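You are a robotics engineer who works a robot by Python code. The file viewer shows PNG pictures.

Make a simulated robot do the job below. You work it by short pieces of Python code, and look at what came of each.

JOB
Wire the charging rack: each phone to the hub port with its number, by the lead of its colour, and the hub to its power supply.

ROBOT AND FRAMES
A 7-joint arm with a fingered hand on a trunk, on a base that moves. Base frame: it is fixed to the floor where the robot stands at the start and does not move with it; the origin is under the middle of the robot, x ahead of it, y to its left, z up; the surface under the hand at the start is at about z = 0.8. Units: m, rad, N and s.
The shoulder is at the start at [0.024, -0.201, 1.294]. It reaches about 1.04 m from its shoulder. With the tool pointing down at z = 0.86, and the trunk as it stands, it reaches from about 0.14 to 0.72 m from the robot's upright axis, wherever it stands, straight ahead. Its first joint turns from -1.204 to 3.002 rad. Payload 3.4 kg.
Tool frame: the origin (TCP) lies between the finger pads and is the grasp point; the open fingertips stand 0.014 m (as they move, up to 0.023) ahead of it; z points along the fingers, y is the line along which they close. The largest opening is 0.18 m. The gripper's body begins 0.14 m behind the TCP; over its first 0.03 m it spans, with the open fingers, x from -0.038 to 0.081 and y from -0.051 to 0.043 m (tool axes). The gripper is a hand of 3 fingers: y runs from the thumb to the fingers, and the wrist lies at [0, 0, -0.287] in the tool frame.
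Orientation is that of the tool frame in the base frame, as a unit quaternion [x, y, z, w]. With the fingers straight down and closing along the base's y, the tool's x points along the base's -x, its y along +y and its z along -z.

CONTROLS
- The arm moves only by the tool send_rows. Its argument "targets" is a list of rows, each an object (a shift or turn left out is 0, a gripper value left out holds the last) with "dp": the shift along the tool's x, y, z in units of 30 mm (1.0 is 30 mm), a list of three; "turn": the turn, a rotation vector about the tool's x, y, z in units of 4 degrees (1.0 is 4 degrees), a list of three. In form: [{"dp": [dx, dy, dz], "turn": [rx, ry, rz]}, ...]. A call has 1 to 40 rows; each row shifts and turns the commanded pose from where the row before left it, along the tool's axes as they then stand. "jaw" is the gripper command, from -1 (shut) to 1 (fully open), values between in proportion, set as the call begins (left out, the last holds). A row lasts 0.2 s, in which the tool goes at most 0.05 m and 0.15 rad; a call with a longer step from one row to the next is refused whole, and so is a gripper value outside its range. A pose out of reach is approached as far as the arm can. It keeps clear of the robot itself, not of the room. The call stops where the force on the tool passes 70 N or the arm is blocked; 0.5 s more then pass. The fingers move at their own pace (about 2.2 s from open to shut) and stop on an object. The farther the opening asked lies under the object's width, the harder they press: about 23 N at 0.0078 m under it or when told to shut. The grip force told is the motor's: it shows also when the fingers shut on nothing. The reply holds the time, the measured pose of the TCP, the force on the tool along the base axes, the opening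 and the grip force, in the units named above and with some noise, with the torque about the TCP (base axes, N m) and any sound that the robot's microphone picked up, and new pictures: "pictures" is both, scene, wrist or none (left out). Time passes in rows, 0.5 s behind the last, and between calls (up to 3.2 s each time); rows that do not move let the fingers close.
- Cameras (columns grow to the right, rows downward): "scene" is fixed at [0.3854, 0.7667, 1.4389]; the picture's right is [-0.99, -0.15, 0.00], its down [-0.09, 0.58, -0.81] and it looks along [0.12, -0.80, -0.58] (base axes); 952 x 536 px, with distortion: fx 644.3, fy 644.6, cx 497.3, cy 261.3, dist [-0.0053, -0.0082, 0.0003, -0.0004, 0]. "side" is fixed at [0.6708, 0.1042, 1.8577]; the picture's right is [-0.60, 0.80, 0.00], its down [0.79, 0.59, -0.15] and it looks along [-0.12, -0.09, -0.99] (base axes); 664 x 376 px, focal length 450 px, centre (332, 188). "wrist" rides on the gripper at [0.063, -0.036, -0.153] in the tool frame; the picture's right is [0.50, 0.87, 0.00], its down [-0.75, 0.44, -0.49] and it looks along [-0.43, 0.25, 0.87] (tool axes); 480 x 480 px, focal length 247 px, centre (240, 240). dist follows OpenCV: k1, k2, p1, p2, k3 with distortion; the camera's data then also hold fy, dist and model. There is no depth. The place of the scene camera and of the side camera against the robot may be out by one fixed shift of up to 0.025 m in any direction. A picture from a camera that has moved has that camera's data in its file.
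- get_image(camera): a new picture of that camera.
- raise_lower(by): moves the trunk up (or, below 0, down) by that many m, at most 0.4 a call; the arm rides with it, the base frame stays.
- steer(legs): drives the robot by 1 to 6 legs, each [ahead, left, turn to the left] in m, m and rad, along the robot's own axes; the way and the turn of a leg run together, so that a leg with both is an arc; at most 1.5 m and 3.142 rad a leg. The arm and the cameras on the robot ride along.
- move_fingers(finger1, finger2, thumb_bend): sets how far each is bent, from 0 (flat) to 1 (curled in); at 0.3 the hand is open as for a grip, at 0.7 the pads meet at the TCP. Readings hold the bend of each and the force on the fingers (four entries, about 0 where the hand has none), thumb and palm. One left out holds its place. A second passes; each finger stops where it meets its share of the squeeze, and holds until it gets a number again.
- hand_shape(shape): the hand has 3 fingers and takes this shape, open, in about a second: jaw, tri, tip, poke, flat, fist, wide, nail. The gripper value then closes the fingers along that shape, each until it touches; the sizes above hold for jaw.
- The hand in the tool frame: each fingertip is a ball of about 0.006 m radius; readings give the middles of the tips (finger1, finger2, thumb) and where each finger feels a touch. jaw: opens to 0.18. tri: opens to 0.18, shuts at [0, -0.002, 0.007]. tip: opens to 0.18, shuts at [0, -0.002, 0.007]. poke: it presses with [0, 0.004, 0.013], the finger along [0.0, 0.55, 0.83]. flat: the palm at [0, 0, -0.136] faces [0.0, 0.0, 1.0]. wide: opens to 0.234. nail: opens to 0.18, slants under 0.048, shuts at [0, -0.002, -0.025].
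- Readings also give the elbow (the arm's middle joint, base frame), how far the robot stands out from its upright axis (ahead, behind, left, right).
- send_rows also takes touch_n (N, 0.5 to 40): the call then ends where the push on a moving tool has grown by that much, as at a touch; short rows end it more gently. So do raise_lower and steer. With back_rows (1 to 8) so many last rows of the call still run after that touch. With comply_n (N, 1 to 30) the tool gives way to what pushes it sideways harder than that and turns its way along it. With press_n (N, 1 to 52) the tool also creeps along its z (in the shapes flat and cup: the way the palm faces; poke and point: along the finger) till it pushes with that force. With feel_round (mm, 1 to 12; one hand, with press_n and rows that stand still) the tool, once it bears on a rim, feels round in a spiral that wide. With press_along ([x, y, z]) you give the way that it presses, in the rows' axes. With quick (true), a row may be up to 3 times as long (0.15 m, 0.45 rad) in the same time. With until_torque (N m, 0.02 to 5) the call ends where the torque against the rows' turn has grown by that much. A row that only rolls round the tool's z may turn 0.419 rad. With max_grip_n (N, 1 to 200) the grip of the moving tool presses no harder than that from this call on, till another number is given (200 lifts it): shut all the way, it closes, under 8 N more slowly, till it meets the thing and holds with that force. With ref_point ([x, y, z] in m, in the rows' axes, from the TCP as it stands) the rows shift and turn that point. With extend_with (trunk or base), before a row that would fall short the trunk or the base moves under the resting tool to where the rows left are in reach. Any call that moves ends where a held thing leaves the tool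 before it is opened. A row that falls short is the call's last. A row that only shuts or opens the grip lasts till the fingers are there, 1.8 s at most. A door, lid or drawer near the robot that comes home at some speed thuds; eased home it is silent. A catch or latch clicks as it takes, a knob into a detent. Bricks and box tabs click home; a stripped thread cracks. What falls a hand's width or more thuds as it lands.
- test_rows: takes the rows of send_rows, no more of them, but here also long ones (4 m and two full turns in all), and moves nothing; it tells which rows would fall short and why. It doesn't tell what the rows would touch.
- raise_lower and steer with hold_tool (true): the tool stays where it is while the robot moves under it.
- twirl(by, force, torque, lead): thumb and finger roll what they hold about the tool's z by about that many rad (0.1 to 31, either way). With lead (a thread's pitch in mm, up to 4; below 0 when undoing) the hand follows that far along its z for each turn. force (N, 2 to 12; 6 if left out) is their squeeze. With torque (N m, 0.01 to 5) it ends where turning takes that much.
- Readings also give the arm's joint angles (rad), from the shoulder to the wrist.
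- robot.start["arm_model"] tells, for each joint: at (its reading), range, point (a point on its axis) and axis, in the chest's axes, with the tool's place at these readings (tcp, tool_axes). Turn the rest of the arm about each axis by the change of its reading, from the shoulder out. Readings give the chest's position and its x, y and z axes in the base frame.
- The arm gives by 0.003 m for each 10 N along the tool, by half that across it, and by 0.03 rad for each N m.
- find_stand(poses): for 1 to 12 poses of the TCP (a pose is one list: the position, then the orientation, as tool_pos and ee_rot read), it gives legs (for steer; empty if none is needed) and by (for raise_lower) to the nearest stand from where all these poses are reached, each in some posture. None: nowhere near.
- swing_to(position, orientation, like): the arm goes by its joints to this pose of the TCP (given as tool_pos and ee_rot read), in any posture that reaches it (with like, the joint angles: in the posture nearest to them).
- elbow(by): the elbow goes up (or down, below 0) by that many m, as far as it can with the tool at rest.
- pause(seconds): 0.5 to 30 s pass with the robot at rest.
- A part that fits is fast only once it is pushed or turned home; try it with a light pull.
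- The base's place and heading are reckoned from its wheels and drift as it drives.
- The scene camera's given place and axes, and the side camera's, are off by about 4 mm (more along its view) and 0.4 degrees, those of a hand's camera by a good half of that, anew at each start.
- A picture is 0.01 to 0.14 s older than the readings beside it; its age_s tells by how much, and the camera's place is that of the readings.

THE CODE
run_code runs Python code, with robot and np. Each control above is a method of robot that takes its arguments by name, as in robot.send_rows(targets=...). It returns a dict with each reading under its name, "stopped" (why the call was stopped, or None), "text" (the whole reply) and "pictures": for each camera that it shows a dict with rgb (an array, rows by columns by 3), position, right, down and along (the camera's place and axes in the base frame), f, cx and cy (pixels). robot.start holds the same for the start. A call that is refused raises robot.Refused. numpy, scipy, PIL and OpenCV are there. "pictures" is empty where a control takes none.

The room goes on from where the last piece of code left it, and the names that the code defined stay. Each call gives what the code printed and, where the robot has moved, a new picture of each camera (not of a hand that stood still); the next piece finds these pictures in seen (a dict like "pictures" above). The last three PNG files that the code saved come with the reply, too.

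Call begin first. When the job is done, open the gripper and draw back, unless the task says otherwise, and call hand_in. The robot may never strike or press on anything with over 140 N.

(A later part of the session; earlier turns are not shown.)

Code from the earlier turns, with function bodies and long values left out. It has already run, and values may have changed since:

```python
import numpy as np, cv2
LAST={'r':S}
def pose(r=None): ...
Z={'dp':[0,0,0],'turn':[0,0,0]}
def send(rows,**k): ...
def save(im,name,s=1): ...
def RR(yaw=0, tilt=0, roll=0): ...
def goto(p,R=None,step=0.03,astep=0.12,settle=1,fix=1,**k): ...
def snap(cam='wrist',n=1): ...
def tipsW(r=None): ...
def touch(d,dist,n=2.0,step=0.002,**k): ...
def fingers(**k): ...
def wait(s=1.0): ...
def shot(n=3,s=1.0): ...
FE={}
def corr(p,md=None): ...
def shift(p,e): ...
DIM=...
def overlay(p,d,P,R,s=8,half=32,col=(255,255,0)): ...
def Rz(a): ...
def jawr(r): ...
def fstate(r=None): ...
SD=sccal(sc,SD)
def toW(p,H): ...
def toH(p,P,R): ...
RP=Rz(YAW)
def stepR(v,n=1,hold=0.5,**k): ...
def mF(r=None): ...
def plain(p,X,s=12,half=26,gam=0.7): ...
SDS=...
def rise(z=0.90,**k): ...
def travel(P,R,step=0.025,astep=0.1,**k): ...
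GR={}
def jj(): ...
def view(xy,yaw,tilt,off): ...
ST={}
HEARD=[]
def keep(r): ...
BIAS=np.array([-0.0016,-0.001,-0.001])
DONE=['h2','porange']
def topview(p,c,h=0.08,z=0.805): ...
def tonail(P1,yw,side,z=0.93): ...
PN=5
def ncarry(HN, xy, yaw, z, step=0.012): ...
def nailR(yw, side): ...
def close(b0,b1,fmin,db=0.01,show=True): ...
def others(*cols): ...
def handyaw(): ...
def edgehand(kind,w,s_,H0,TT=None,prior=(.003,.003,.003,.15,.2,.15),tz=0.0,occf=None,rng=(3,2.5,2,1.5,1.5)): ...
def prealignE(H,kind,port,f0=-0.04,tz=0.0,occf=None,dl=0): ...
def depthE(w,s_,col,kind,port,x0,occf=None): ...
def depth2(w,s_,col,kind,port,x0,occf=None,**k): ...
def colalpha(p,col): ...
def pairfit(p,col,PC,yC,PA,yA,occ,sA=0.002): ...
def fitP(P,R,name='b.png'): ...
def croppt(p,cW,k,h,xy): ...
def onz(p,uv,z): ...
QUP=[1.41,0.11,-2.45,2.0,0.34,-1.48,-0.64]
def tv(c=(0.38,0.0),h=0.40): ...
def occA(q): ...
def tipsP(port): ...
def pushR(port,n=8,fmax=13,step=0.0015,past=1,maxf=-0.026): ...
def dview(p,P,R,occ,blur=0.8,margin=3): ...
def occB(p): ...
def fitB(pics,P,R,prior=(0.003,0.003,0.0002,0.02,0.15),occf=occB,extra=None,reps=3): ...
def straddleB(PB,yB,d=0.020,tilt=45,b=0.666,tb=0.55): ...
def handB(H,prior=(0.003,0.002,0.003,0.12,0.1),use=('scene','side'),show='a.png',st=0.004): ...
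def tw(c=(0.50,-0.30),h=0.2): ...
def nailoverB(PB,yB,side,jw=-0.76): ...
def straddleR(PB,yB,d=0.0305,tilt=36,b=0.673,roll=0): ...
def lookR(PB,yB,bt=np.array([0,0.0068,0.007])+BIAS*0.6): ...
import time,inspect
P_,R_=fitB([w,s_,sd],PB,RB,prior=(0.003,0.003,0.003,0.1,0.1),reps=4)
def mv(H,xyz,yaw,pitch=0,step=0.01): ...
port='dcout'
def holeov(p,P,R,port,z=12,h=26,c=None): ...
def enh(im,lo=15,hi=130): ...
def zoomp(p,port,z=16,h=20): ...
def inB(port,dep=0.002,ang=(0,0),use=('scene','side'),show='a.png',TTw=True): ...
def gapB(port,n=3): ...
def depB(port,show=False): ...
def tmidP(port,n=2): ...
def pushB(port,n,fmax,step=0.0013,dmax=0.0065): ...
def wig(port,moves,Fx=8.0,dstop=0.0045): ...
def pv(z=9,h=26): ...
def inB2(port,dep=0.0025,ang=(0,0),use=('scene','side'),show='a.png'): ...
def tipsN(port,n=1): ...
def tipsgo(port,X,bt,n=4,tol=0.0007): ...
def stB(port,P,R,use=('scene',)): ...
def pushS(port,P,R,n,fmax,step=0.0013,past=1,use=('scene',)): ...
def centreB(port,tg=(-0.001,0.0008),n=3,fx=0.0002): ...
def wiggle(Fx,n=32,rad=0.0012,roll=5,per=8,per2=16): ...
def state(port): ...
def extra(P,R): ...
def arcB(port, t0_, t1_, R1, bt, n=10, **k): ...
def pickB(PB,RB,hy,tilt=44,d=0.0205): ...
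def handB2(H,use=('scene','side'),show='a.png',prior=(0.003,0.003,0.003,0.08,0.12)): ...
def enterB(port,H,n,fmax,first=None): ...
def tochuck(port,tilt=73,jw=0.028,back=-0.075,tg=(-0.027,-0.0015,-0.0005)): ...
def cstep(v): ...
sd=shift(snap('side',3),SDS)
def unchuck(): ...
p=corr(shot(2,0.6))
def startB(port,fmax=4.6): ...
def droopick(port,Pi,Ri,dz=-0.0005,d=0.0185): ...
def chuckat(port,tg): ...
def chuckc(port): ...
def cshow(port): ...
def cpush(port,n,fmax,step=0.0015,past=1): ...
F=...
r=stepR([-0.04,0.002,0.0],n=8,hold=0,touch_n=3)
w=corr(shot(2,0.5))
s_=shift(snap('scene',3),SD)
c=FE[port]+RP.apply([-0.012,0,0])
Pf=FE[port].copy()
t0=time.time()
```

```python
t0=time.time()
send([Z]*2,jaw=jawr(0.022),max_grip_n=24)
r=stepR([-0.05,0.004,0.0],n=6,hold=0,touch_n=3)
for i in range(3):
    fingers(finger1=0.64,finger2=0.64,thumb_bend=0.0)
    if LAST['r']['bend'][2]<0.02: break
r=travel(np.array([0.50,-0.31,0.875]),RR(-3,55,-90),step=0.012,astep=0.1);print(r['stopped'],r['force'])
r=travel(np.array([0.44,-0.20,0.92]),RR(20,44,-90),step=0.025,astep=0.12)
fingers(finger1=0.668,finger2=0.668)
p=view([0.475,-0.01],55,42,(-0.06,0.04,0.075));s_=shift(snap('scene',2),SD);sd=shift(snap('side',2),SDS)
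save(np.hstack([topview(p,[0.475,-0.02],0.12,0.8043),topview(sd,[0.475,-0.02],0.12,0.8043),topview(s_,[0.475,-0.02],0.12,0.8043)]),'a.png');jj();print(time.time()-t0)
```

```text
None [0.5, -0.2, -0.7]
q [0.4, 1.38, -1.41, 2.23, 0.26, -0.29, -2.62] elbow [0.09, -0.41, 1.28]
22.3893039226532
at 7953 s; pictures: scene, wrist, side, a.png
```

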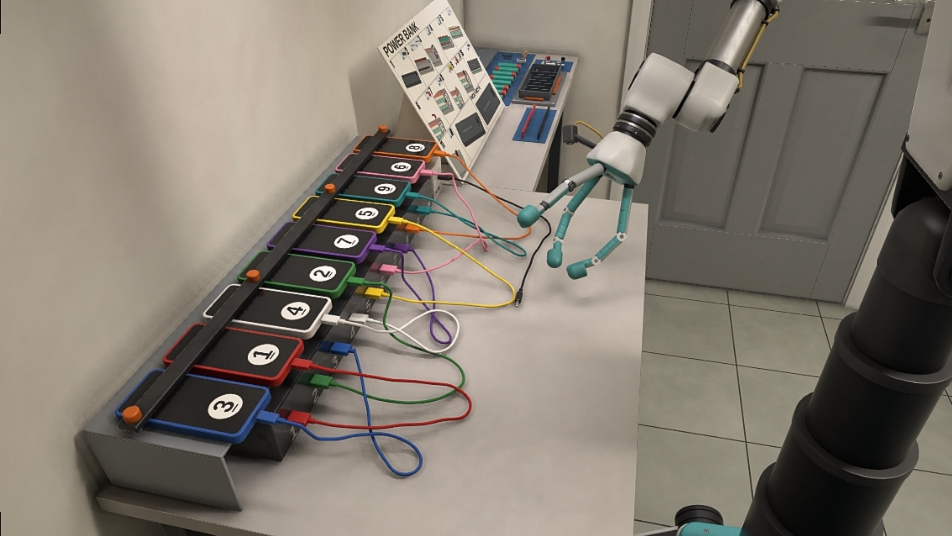

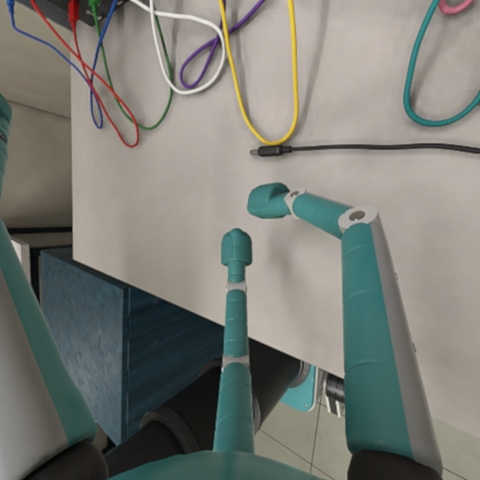

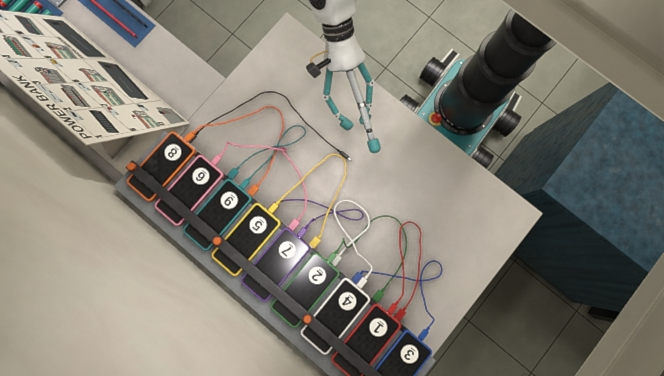

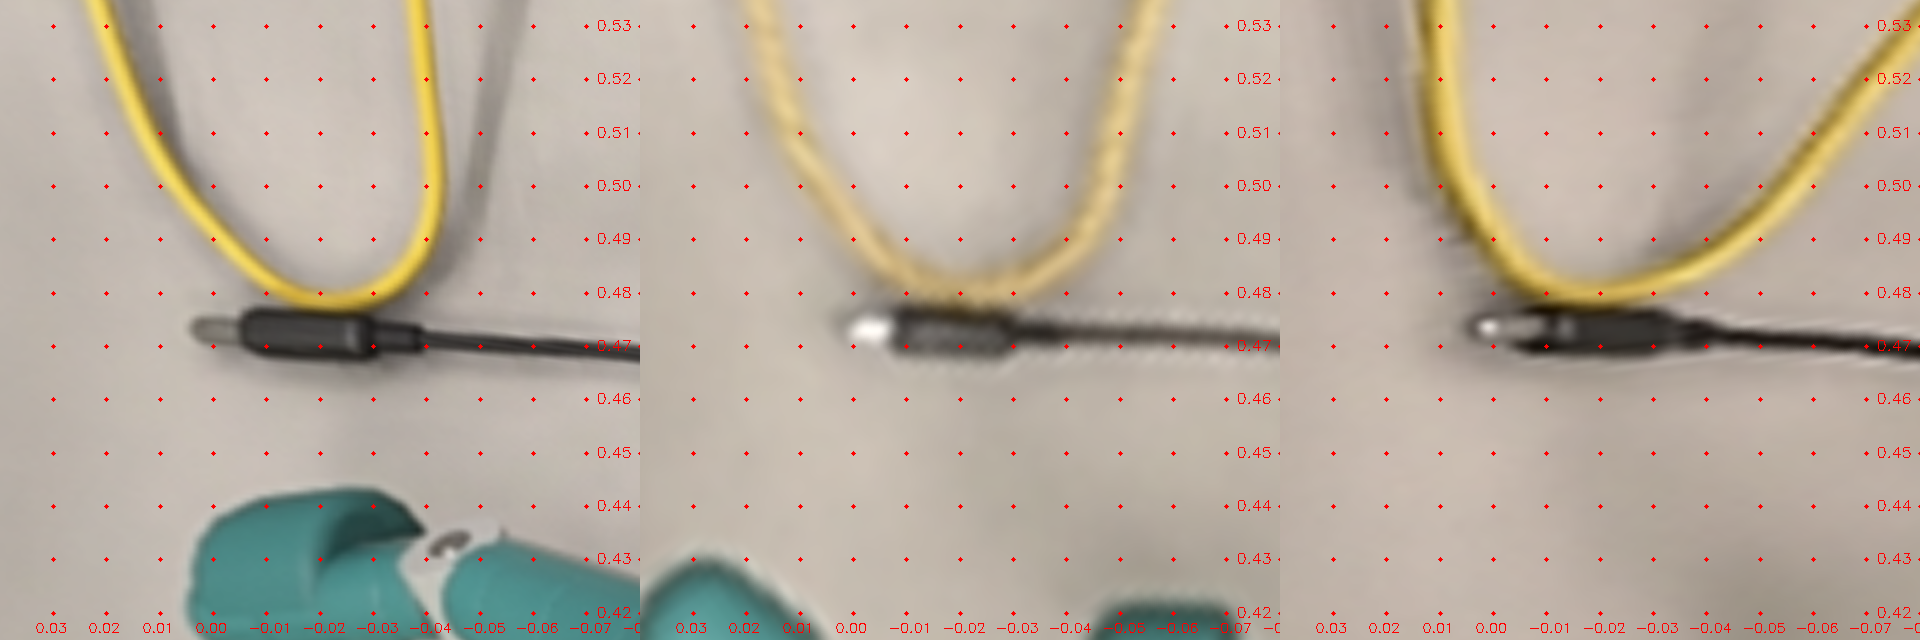

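```python
t0=time.time()
Rh=RR(62,42,-90);G=np.array([0.471,-0.055,0.807]);bt=np.array([0,0.0068,0.007])+BIAS*0.6
r=travel(G+[0,0,0.02]-Rh.apply(bt),Rh,step=0.012,touch_n=3);print(r['stopped'])
r=touch([0,0,-1],0.03,n=1.0,step=0.002);print('down',r['stopped'] is not None,tipsW().round(4))
stepR([0,0,0.0008],hold=0)
for i in range(2):
    r=stepR([-0.027,-0.003,0],n=6,hold=0);print(r['stopped'],r['force'],tipsW()[:2].round(4))
stepR([0.006,0,0],n=2,hold=0);stepR([-0.02,-0.02,0.05],n=5,hold=0)
p=corr(shot(2,0.6));sd=shift(snap('side',2),SDS)
save(np.hstack([topview(p,[0.44,-0.03],0.12,0.8043),topview(sd,[0.44,-0.03],0.12,0.8043)]),'a.png'); print(time.time()-t0)
```

```text
None
down True [[ 0.484  -0.0635  0.8081]
 [ 0.4617 -0.0515  0.8081]
 [ 0.5157  0.0259  0.9208]]
None [0.3, 0.2, -0.2] [[ 0.4561 -0.0649  0.8084]
 [ 0.433  -0.0526  0.8085]]
None [-0.6, -0.1, 0.2] [[ 0.4276 -0.0659  0.8093]
 [ 0.4045 -0.0536  0.8094]]
19.65254855155945
at 7967 s; pictures: scene, wrist, side, a.png
```

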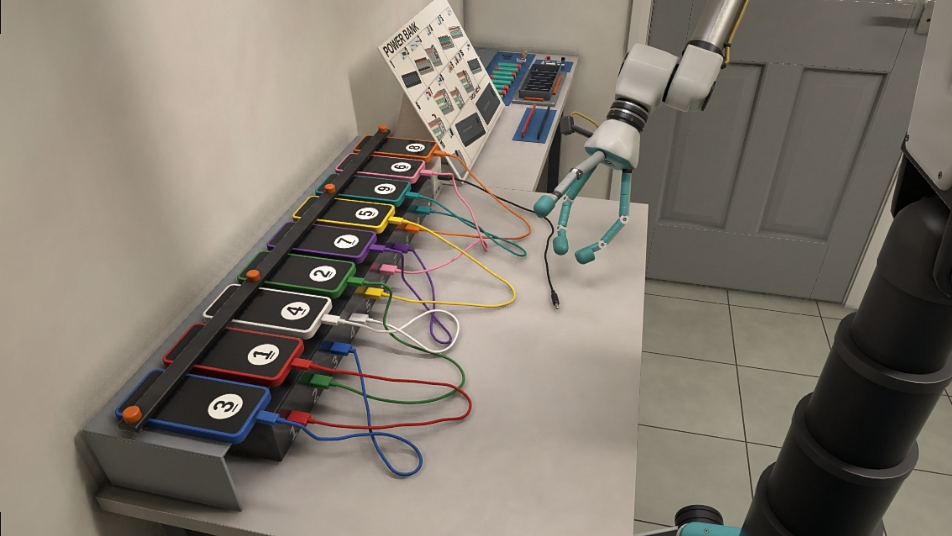

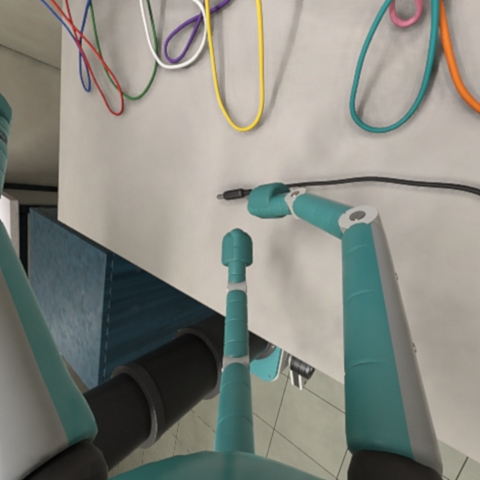

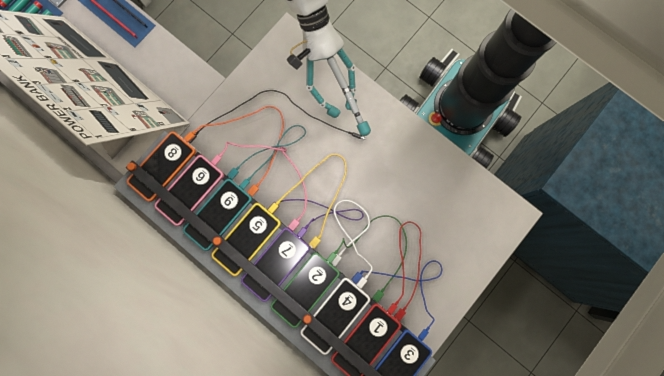

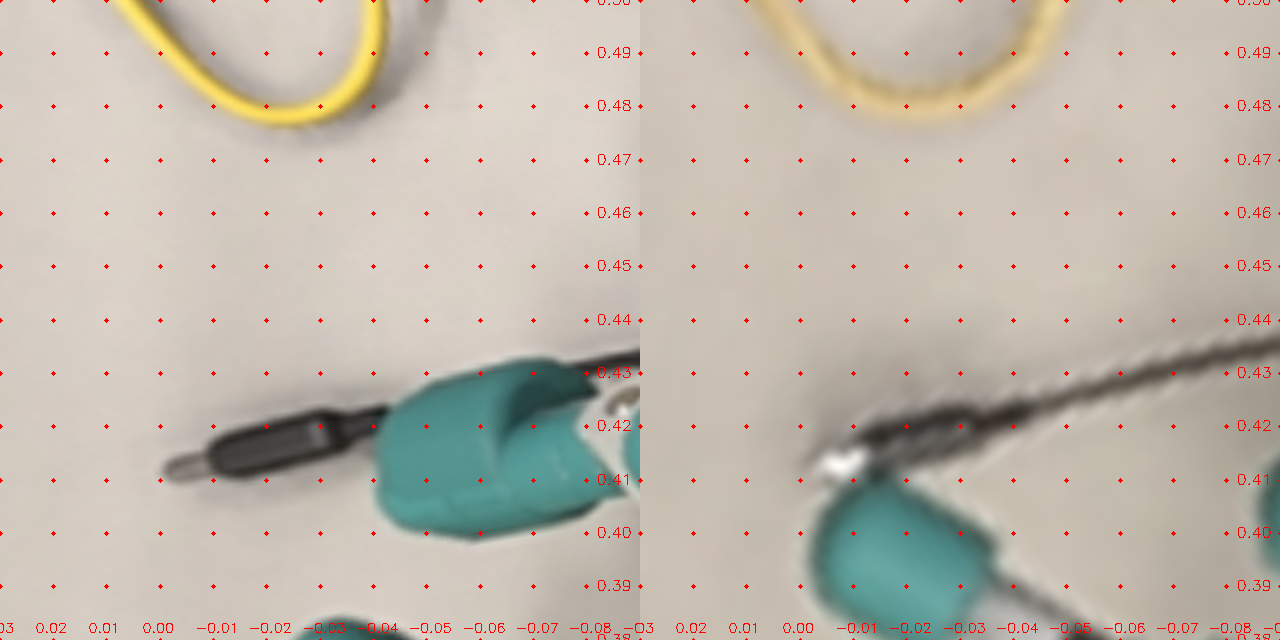

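```python
import time
port='dcin'
PB,RB=fitB([p],np.array([0.4135,-0.0095,0.8043]),Rz(np.radians(103)))
print(PB,RB.as_euler('ZYX',degrees=True))
print(PN,BIAS)
```

```text
B [ 0.4138 -0.0116  0.8044] yaw,pitch [103.9  -0.2] +- [0.29 0.17 0.2 ] [1.1 0.6] rms 3.8
[ 0.4138 -0.0116  0.8044] [103.9147  -0.2485  -0.002 ]
5 [-0.0016 -0.001  -0.001 ]
at 7967 s; pictures: none, as the robot has not moved
```

```python
yB=RB.as_euler('ZYX')[0]
tonail(PB,yB,3,z=0.91)
R,b=nailR(yB,3);G=PB+Rz(yB).apply([-0.01175,0,0]);G[2]=0.81
send([Z]*3,jaw=-0.76,max_grip_n=5)
travel(G+[0,0,0.035]-R.apply(b),R,step=0.015,astep=0.12,touch_n=3)
goto(G+[0,0,0.011]-R.apply(b+BIAS*0.6),R,fix=0,step=0.006,touch_n=2)
ST['F0']=mF(wait(0.5))
touch([0,0,-1],0.022,n=1.5,step=0.0015)
print(tipsW().round(4))
send([Z]*3,press_n=PN);send([Z]*6,jaw=-1,max_grip_n=5,press_n=PN)
fstate()
stepR([0,0,0.014],n=3,hold=0);fstate();print(tipsW().round(4));jj()
w=corr(shot(1,0.5))
save(np.hstack([overlay(w,DIM['B'],PB+[0,0,0.0105],RB,8,40),plain(w,G,8,40)]),'a.png')
```

```text
q [0.79, 0.93, -1.33, 2.38, 0.96, -1.62, 0.09] elbow [0.23, -0.34, 1.2]
[[ 0.4007 -0.0116  0.8063]
 [ 0.4271 -0.0185  0.8055]
 [ 0.4064 -0.0395  0.8066]]
tips [[9.1, 5.0, -26.3], [-11.7, 5.5, -25.7], [0.2, -11.2, -27.0]] f 3.8 6.1 4.7 g 5.3 w 0.0131 F [-0.05, -0.23, 3.33] z 0.7812
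tips [[9.1, 5.9, -24.9], [-11.1, 5.8, -24.9], [-0.2, -10.9, -25.9]] f 3.2 3.9 1.4 g 3.8 w 0.0125 F [1.2, -0.4, 0.3] z 0.7925
[[ 0.4051 -0.0164  0.8174]
 [ 0.4244 -0.0222  0.8173]
 [ 0.4093 -0.0351  0.8185]]
q [0.67, 0.87, -1.42, 2.1, 0.8, -1.4, -0.03] elbow [0.22, -0.32, 1.17]
at 7993 s; pictures: scene, wrist, side, a.png
```

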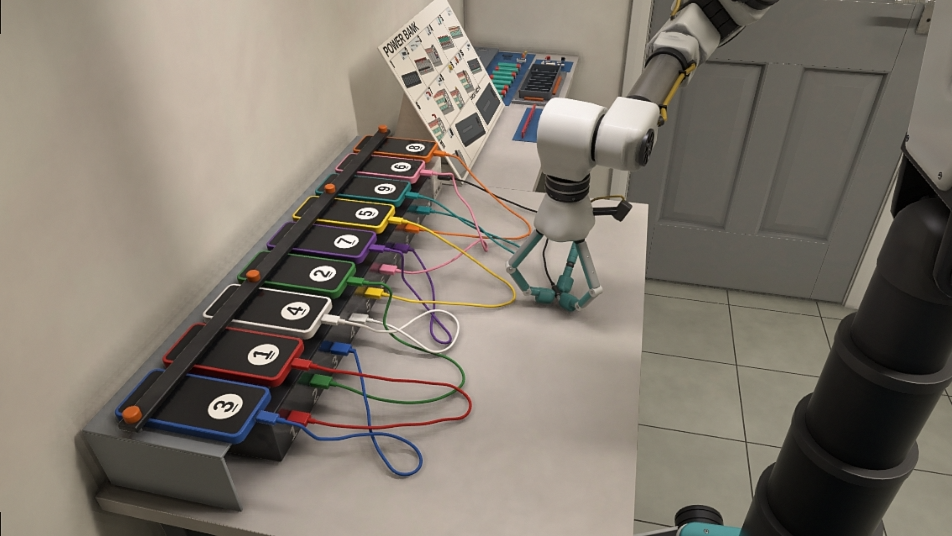

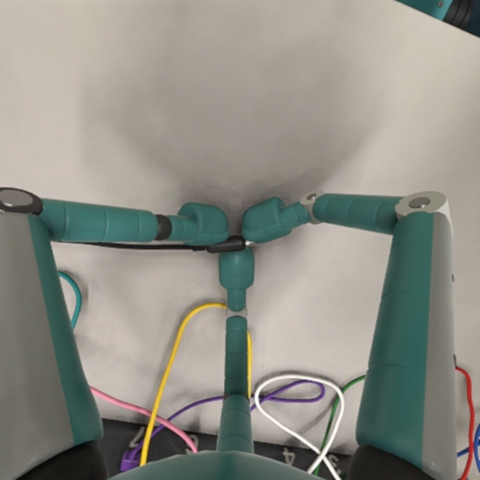

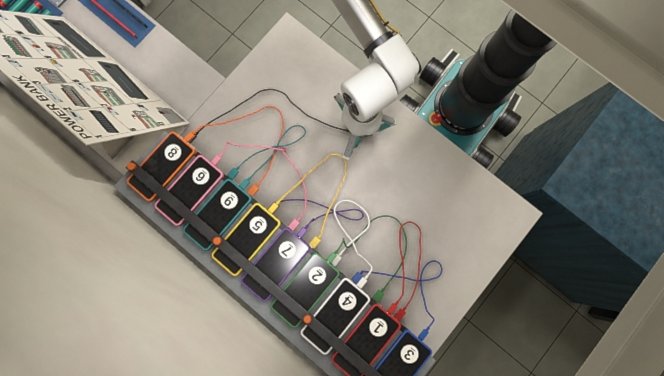

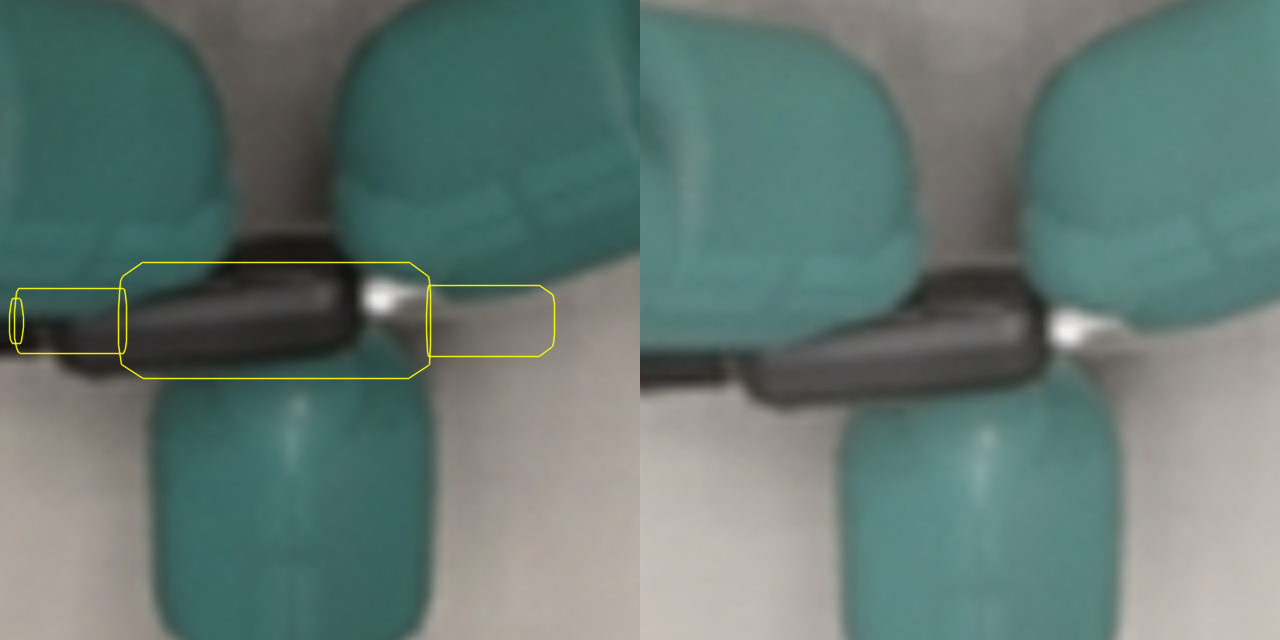

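```python
HN=toH(w,PB+RB.apply([-0.005,0.002,0])+[0,0,0.0105],Rz(yB+np.radians(6)))
ncarry(HN,[0.425,-0.06],70,0.8165,step=0.016)
ncarry(HN,[0.44,-0.115],25,0.8165,step=0.016)
ncarry(HN,[0.45,-0.155],-18,0.8145,step=0.016)
jj()
w=corr(shot(1,0.3));P_,R_=toW(w,HN)
save(np.hstack([overlay(w,DIM['B'],P_,R_,8,40)]),'a.png')
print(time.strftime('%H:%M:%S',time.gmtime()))
```

```text
tips [[10.4, 5.1, -25.0], [-11.1, 5.8, -24.9], [-0.4, -12.2, -25.9]] f 3.0 4.0 1.5 g 3.9 w 0.0129 F [-0.3, -0.6, 0.0] z 0.7932
tips [[10.4, 5.1, -25.0], [-11.1, 5.8, -24.9], [-0.4, -12.2, -25.9]] f 3.0 4.0 1.5 g 3.9 w 0.0129 F [-0.2, -0.5, -0.1] z 0.7931
tips [[10.4, 5.1, -25.0], [-11.1, 5.8, -24.9], [-0.4, -12.2, -25.9]] f 3.1 4.1 1.5 g 3.6 w 0.0129 F [-0.4, 0.4, -0.1] z 0.792
q [0.38, 0.99, -0.96, 1.98, 0.85, -1.38, 1.81] elbow [0.15, -0.35, 1.17]
Traceback (most recent call last):
  File "code819", line 6, in <module>
    w=corr(shot(1,0.3));P_,R_=toW(w,HN)
           ~~~~^^^^^^^
  File "code16", line 4, in shot
    r=wait(s); p=snap('wrist',n); p['r']={k:v for k,v in r.items() if k not in('pictures','text')}; return p
  File "code16", line 2, in wait
    def wait(s=1.0): return keep(robot.pause(seconds=s))
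                                 ~~~~~~~~~~~^^^^^^^^^^^
Refused: 0.3 is not a number from 0.5 to 30
at 8005 s; pictures: scene, wrist, side
```

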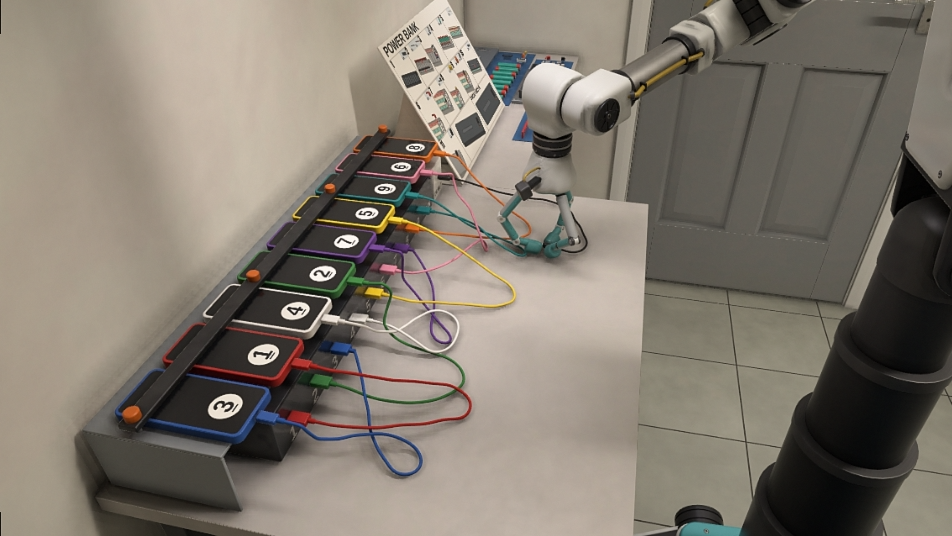

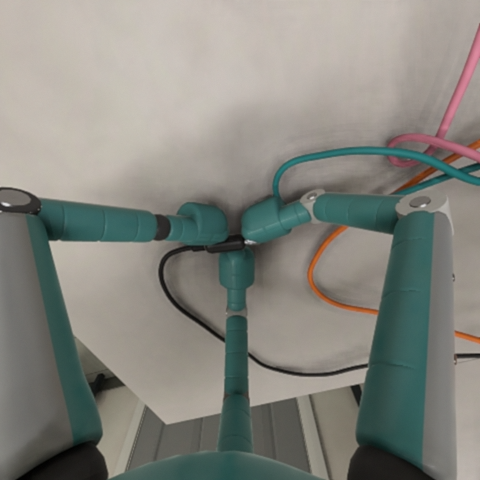

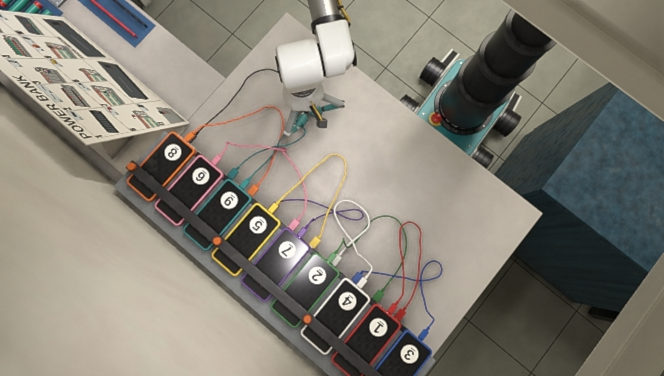

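```python
ncarry(HN,[0.418,-0.165],-18,0.8145,step=0.012)
ST['F0']=mF(wait(0.5))
touch([0,0,-1],0.014,n=1.5,step=0.002)
print(tipsW().round(4))
send([Z]*3,jaw=-0.8);send([Z]*3,jaw=-0.7)
stepR([0,0,0.03],n=3,hold=0)
w=corr(shot(1,0.5));c=tipsW().mean(0)
save(plain(w,np.r_[c[:2],0.8043],5,70),'a.png');print(c)
```

```text
tips [[10.4, 5.1, -25.0], [-11.1, 5.8, -24.9], [-0.4, -12.2, -25.9]] f 3.1 4.0 1.6 g 3.4 w 0.0129 F [0.3, 0.2, 0.3] z 0.7922
[[ 0.4264 -0.1597  0.8069]
 [ 0.4098 -0.1721  0.8057]
 [ 0.4081 -0.1512  0.8068]]
[ 0.4134 -0.1611  0.8362]
at 8013 s; pictures: scene, wrist, side, a.png
```

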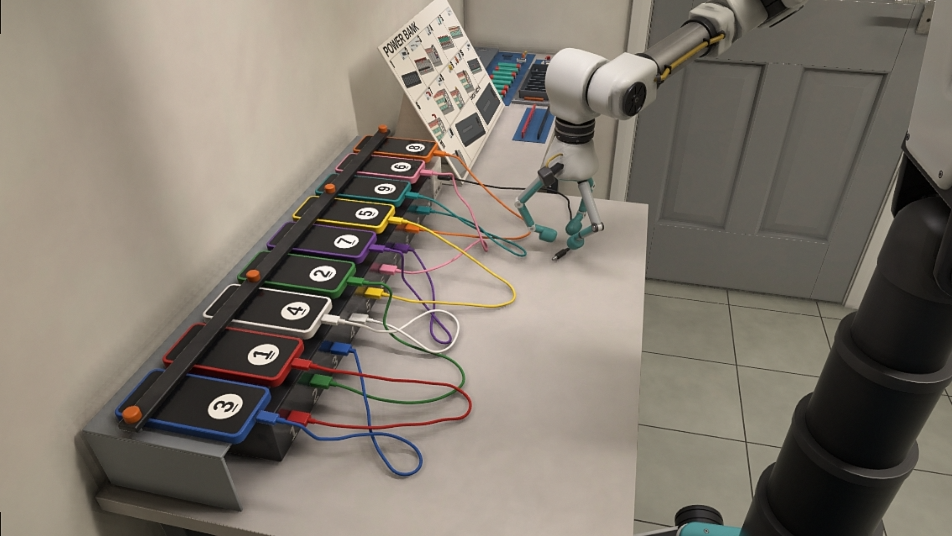

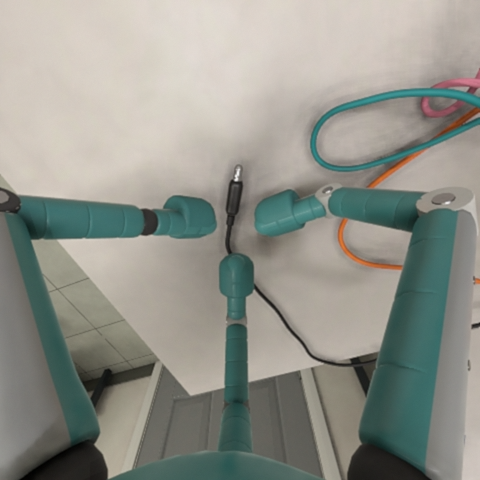

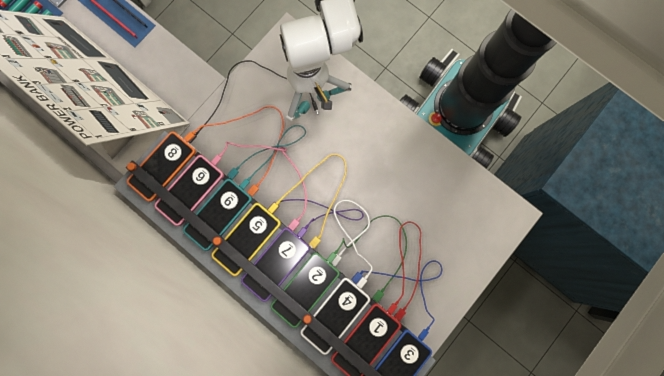

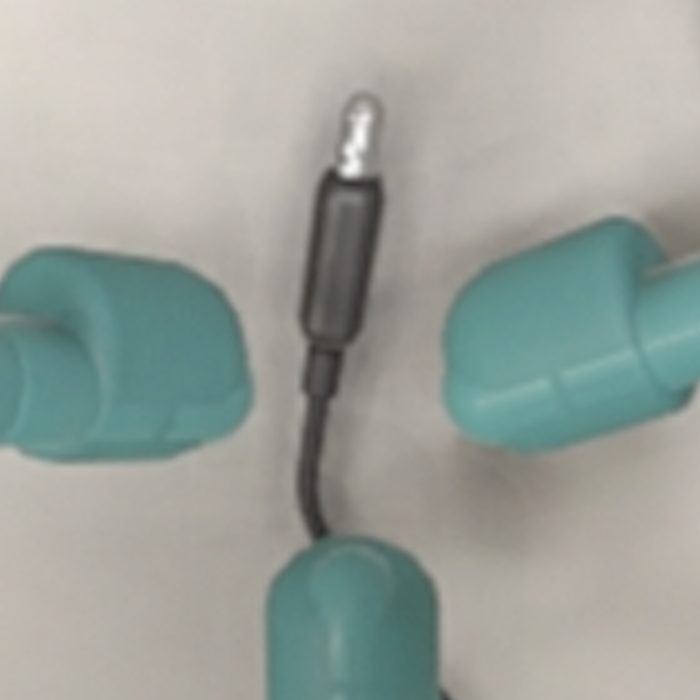

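```python
def ray_z(p,u,v,z):
    d=np.array(p['along'])+np.array(p['right'])*(u-p['cx'])/p['f']+np.array(p['down'])*(v-p['cy'])/p['f'];o=np.array(p['position']);return o+d*(z-o[2])/d[2]
a=ray_z(w,236.5,182,0.8043);b_=ray_z(w,232,214,0.8043);y0=np.arctan2(*(a-b_)[[1,0]]);print(a,np.degrees(y0))
PB,RB=fitB([w],a,Rz(y0))
save(overlay(w,DIM['B'],PB,RB,10,32),'a.png')
rise(0.96)
keep(robot.hand_shape(shape='jaw'));send([Z],max_grip_n=24)
for i in range(4):
    r=fingers(finger1=0.668,finger2=0.668,thumb_bend=0.0)
    if i>=1: break
fstate()
ql=list(QUP);ql[6]=-2.3
Rh=RR(35,44,-90)
r=keep(robot.swing_to(position=[0.41,-0.16,0.95],orientation=list(Rh.as_quat()),like=ql));print(r['stopped']);jj()
r=fingers(finger1=0.668,finger2=0.668,thumb_bend=0.0);print(r['text'][-600:])
```

```text
[ 0.4242 -0.1392  0.8043] 57.190491835875655
B [ 0.4246 -0.138   0.8044] yaw,pitch [56.6  1.7] +- [0.13 0.1  0.22] [0.9 0.4] rms 4.2
tips [[12.8, 8.0, 6.5], [-13.2, 8.3, 7.7], [-0.5, -137.8, -15.1]] f 0.0 0.1 0.1 g 0.1 w 0.133 F [0.24, 0.01, 0.2] z 0.9604
None
q [0.79, 1.75, -1.74, 2.19, -0.7, -0.05, -1.39] elbow [0.02, -0.43, 1.38]
0.01]
moment: [0.0, 0.0, -0.01]
grip_width: 0.133
grasp_force: 0.0
shape: fingers
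bend: [0.66, 0.66, 0.0]
finger forces: [0.1, 0.1, 0.1, 0.0, 0.0, 0.0]
fingertips: [[0.0128, 0.008, 0.0065], [-0.0132, 0.0083, 0.0077], [-0.0005, -0.1378, -0.0151]]
joint angles: [0.792, 1.751, -1.738, 2.19, -0.696, -0.047, -1.386]
elbow: [0.0157, -0.4284, 1.3847]
trunk travel left (down, up): [-0.467, 0.075]
robot x, y, heading: [0.0227, 0.1575, 0.001]
stands out: [0.468, 0.273, 0.253, 0.664]
chest position: [0.028, 0.1485, 1.3604]
chest axes: [[1.0, 0.0004, -0.0037], [-0.0004, 1.0, 0.006], [0.0037, -0.006, 1.0]]
at 8026 s; pictures: scene, wrist, side, a.png
```

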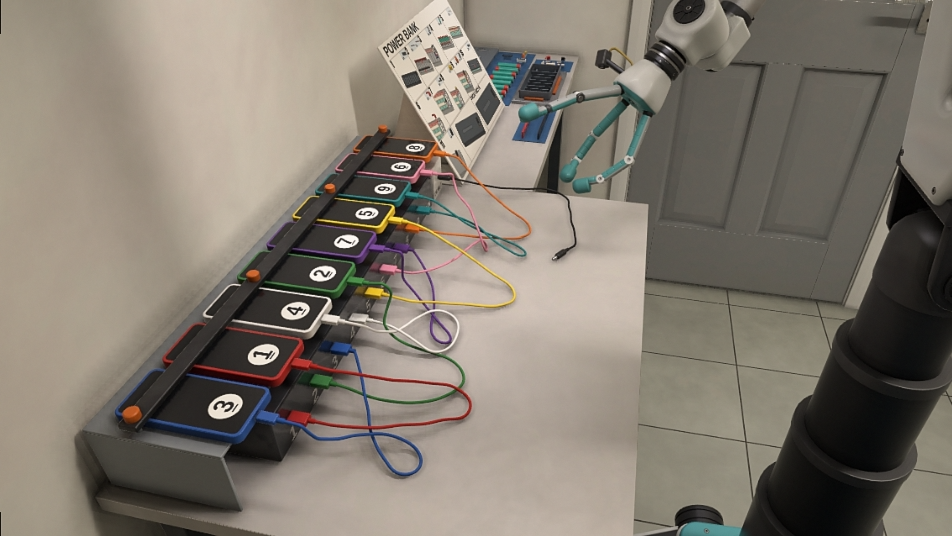

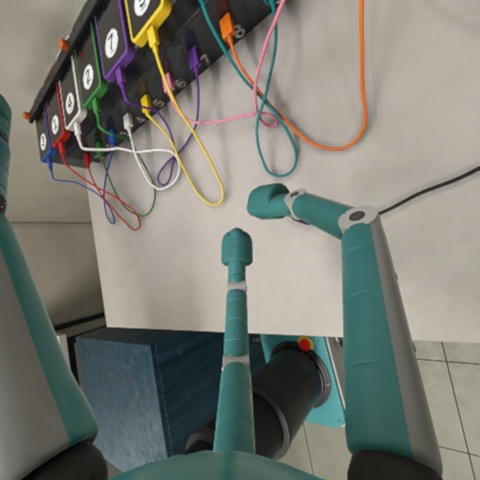

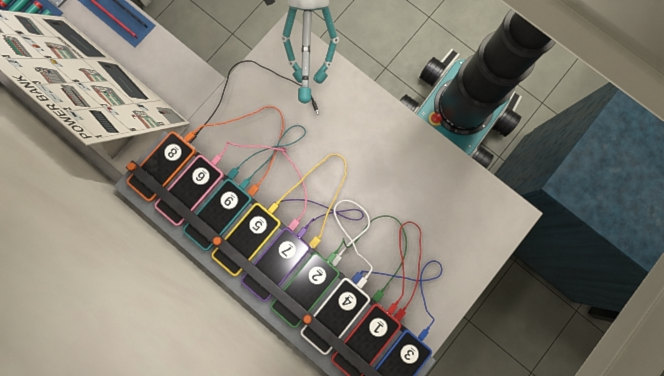

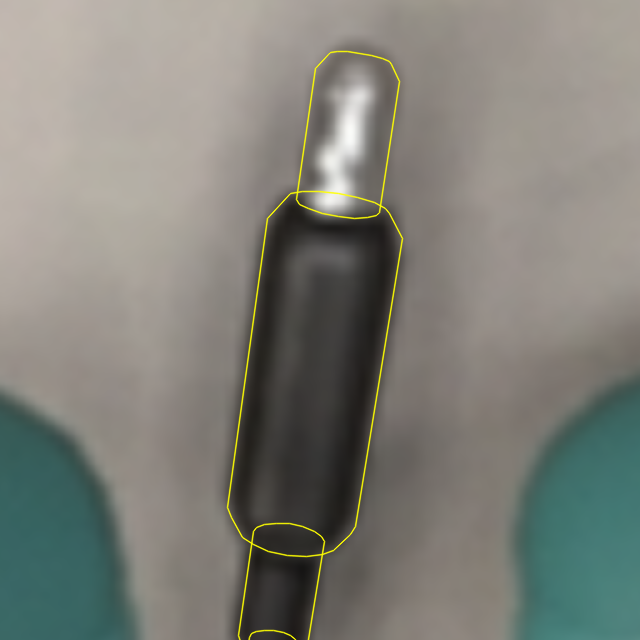

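```python
RB=Rz(np.radians(56.6))
Rh=RR(52,44,-90)
r=travel(PB+[-0.025,-0.035,0.06],Rh,step=0.015,astep=0.08,touch_n=3);print(r['stopped']);jj()
w=corr(shot(1,0.5));PB,RB=fitB([w],PB,RB)
w=pickB(PB,RB,52,d=0.0205);jj();fstate();print(GR)
```

```text
None
q [1.52, 1.6, -2.58, 2.0, 0.04, 0.17, -2.4] elbow [0.05, -0.43, 1.34]
B [ 0.4252 -0.1359  0.8044] yaw,pitch [56.  -0.1] +- [0.53 1.04 0.37] [ 2.1 11.4] rms 6.9
mid [-20.1   0.5   5.6]
0.678 [[12.1, 6.6, 8.7], [-10.9, 7.2, 6.8]] [0.2, 0.0] [0.67, 0.67] [0.806  0.8071]
True [0.8068 0.8063] [0.8, 0.4]
0.686 [[10.9, 9.3, 6.7], [-8.1, 5.6, 5.9]] [4.0, 2.9] [0.67, 0.69] [0.8055 0.8087]
q [0.77, 1.48, -1.84, 2.02, 0.72, 0.05, -3.03] elbow [0.09, -0.42, 1.3]
tips [[10.9, 9.3, 6.7], [-8.1, 5.6, 5.9], [-0.5, -137.8, -15.1]] f 4.2 2.9 0.0 g 3.5 w 0.1336 F [-0.17, 0.27, 1.12] z 0.8168
{'col': 'black', 'kind': 'B', 'tilt': 42, 'd': 0.017, 'strong': True, 'b': 0.686, 'z0': 0.8095}
at 8043 s; pictures: scene, wrist, side, b.png
```

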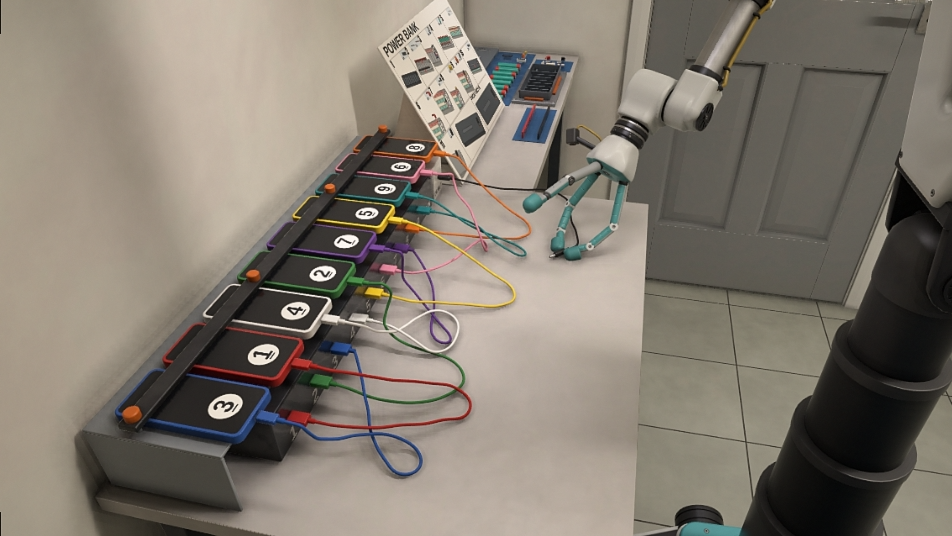

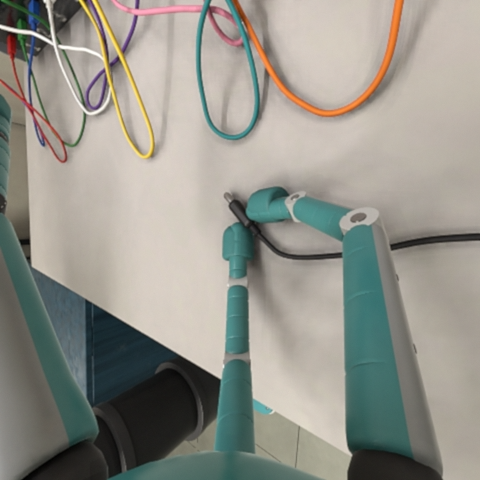

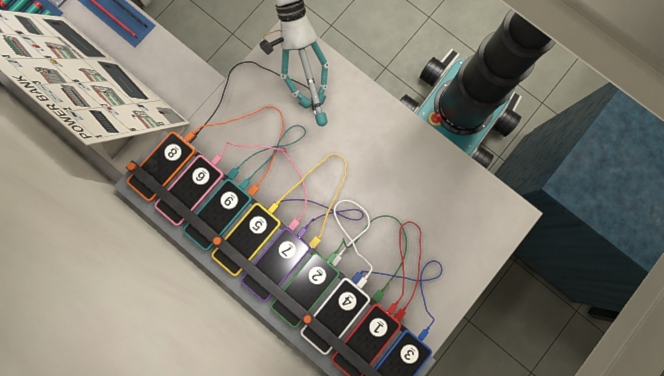

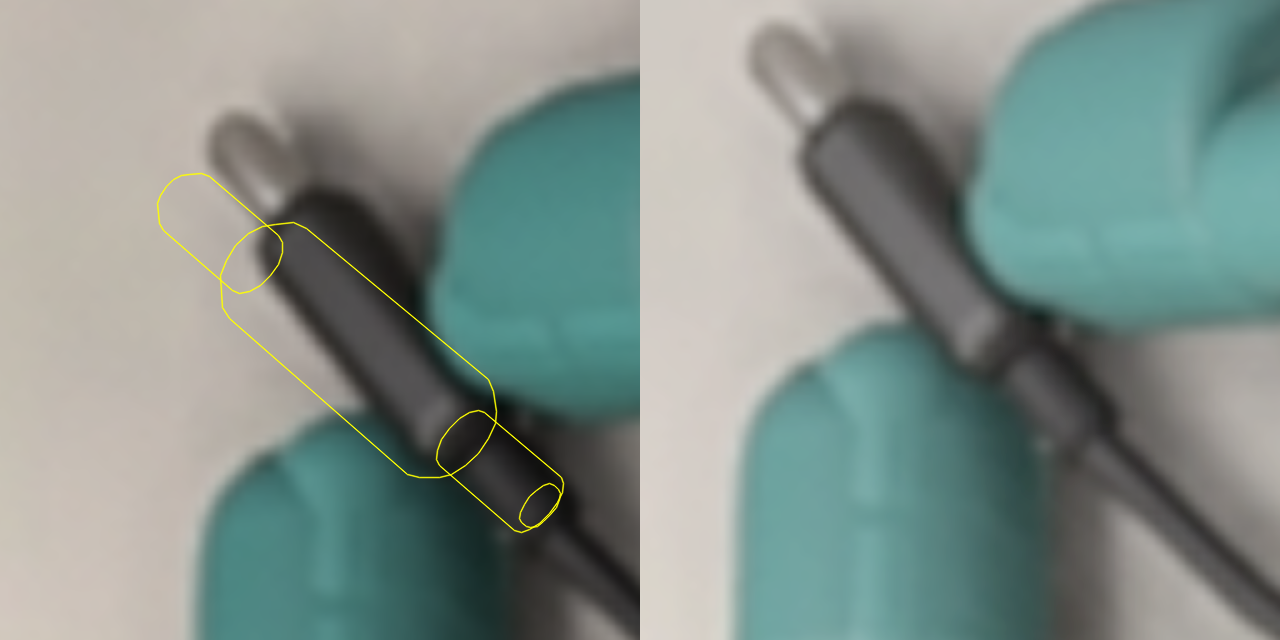

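```python
stepR([0,0,0.003],hold=0);fstate()
if min(LAST['r']['finger forces'][:2])<4: close(GR['b']+0.007,GR['b']+0.007,1)
fstate()
Rg=Rz(np.radians(49))
w=corr(shot(1,0.5));c=tipsW()[:2].mean(0);H=toH(w,c+Rg.apply([0.0205,0.001,-0.003]),Rg)
mv(H,[0.43,-0.145,0.825],35);fstate();jj()
H,w=handB2(H)
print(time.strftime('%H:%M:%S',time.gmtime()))
```

```text
tips [[11.5, 9.7, 5.5], [-8.4, 6.0, 4.7], [-0.5, -137.8, -15.1]] f 2.3 2.3 0.0 g 1.9 w 0.1354 F [-1.1, -0.3, -0.6] z 0.8191
0.693 [[5.8, 1.9, 9.2], [-11.8, 6.8, 9.3]] [4.8, 4.8] [0.7, 0.66] [0.8115 0.8081]
tips [[5.8, 1.9, 9.2], [-11.8, 6.8, 9.3], [-0.5, -137.8, -15.1]] f 4.8 4.8 0.0 g 4.8 w 0.1268 F [0.09, -0.11, -0.13] z 0.8195
STOPPED: stopped in row 3: the held thing left the tool; the commanded pose is now the measured one
Traceback (most recent call last):
  File "code823", line 6, in <module>
    mv(H,[0.43,-0.145,0.825],35);fstate();jj()
    ~~^^^^^^^^^^^^^^^^^^^^^^^^^^
  File "code754", line 6, in mv
    r=travel(np.array(xyz)+dR.apply(Pt-P),dR*Rt,step=step,astep=0.05);held();print('at',xyz,'F',r['force'],'ff',r['finger forces'][:2])
  File "code81", line 7, in travel
    return must(goto(np.array(P,float),R,fix=0,step=step,astep=astep,**k))
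  File "code37", line 4, in must
    if r['stopped']: raise Bad(r['stopped'])
                     ^^^^^^^^^^^^^^^^^^^^^^^
Bad: stopped in row 3: the held thing left the tool; the commanded pose is now the measured one
at 8048 s; pictures: scene, wrist, side
```

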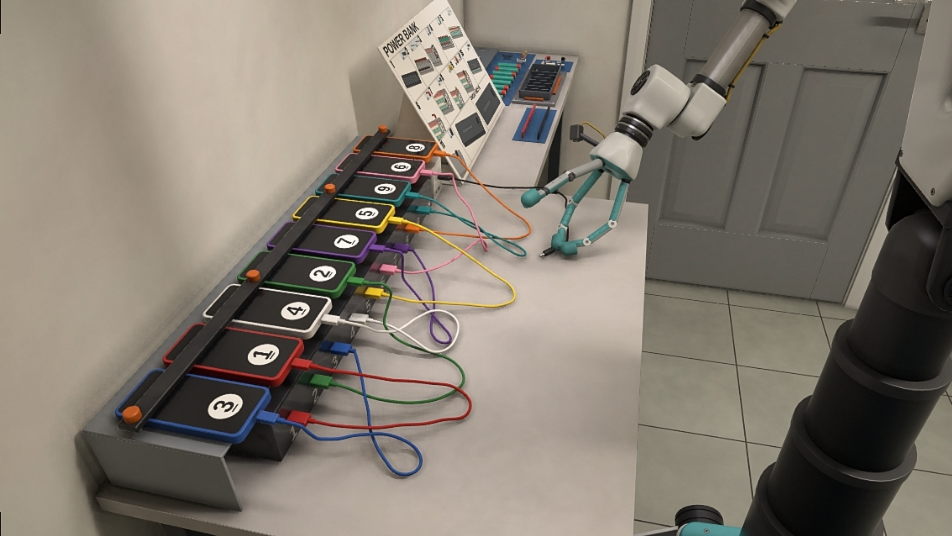

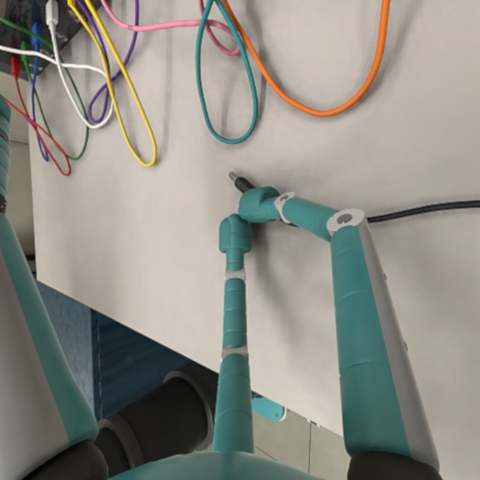

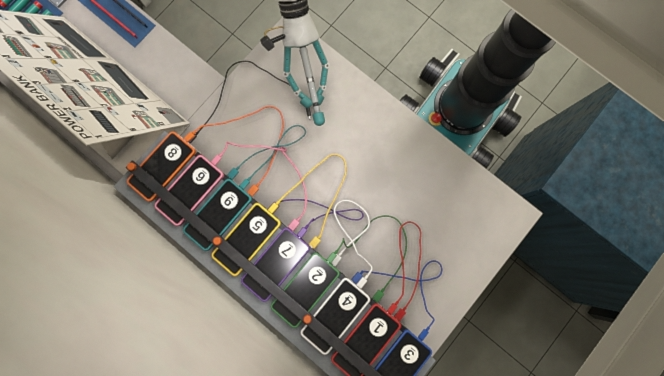

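```python
fingers(finger1=0.668,finger2=0.668)
Rh=RR(40,44,-90)
P,R=pose();r=travel(P+[-0.012,-0.015,0.022],R,step=0.01,astep=0.08,touch_n=3)
r=travel(P+[-0.016,-0.018,0.024],Rh,step=0.01,astep=0.08,touch_n=3);jj();fstate()
w=corr(shot(2,0.5));save(plain(w,np.array([0.425,-0.145,0.8043]),6,60),'a.png')
```

```text
q [-1.01, 1.37, -0.02, 2.08, 0.08, -0.04, -2.42] elbow [-0.01, -0.42, 1.29]
tips [[12.9, 8.2, 6.6], [-12.9, 6.9, 6.8], [-0.5, -137.8, -15.1]] f 0.0 0.1 0.0 g 0.1 w 0.1331 F [0.1, 0.7, -0.3] z 0.8478
at 8055 s; pictures: scene, wrist, side, a.png
```

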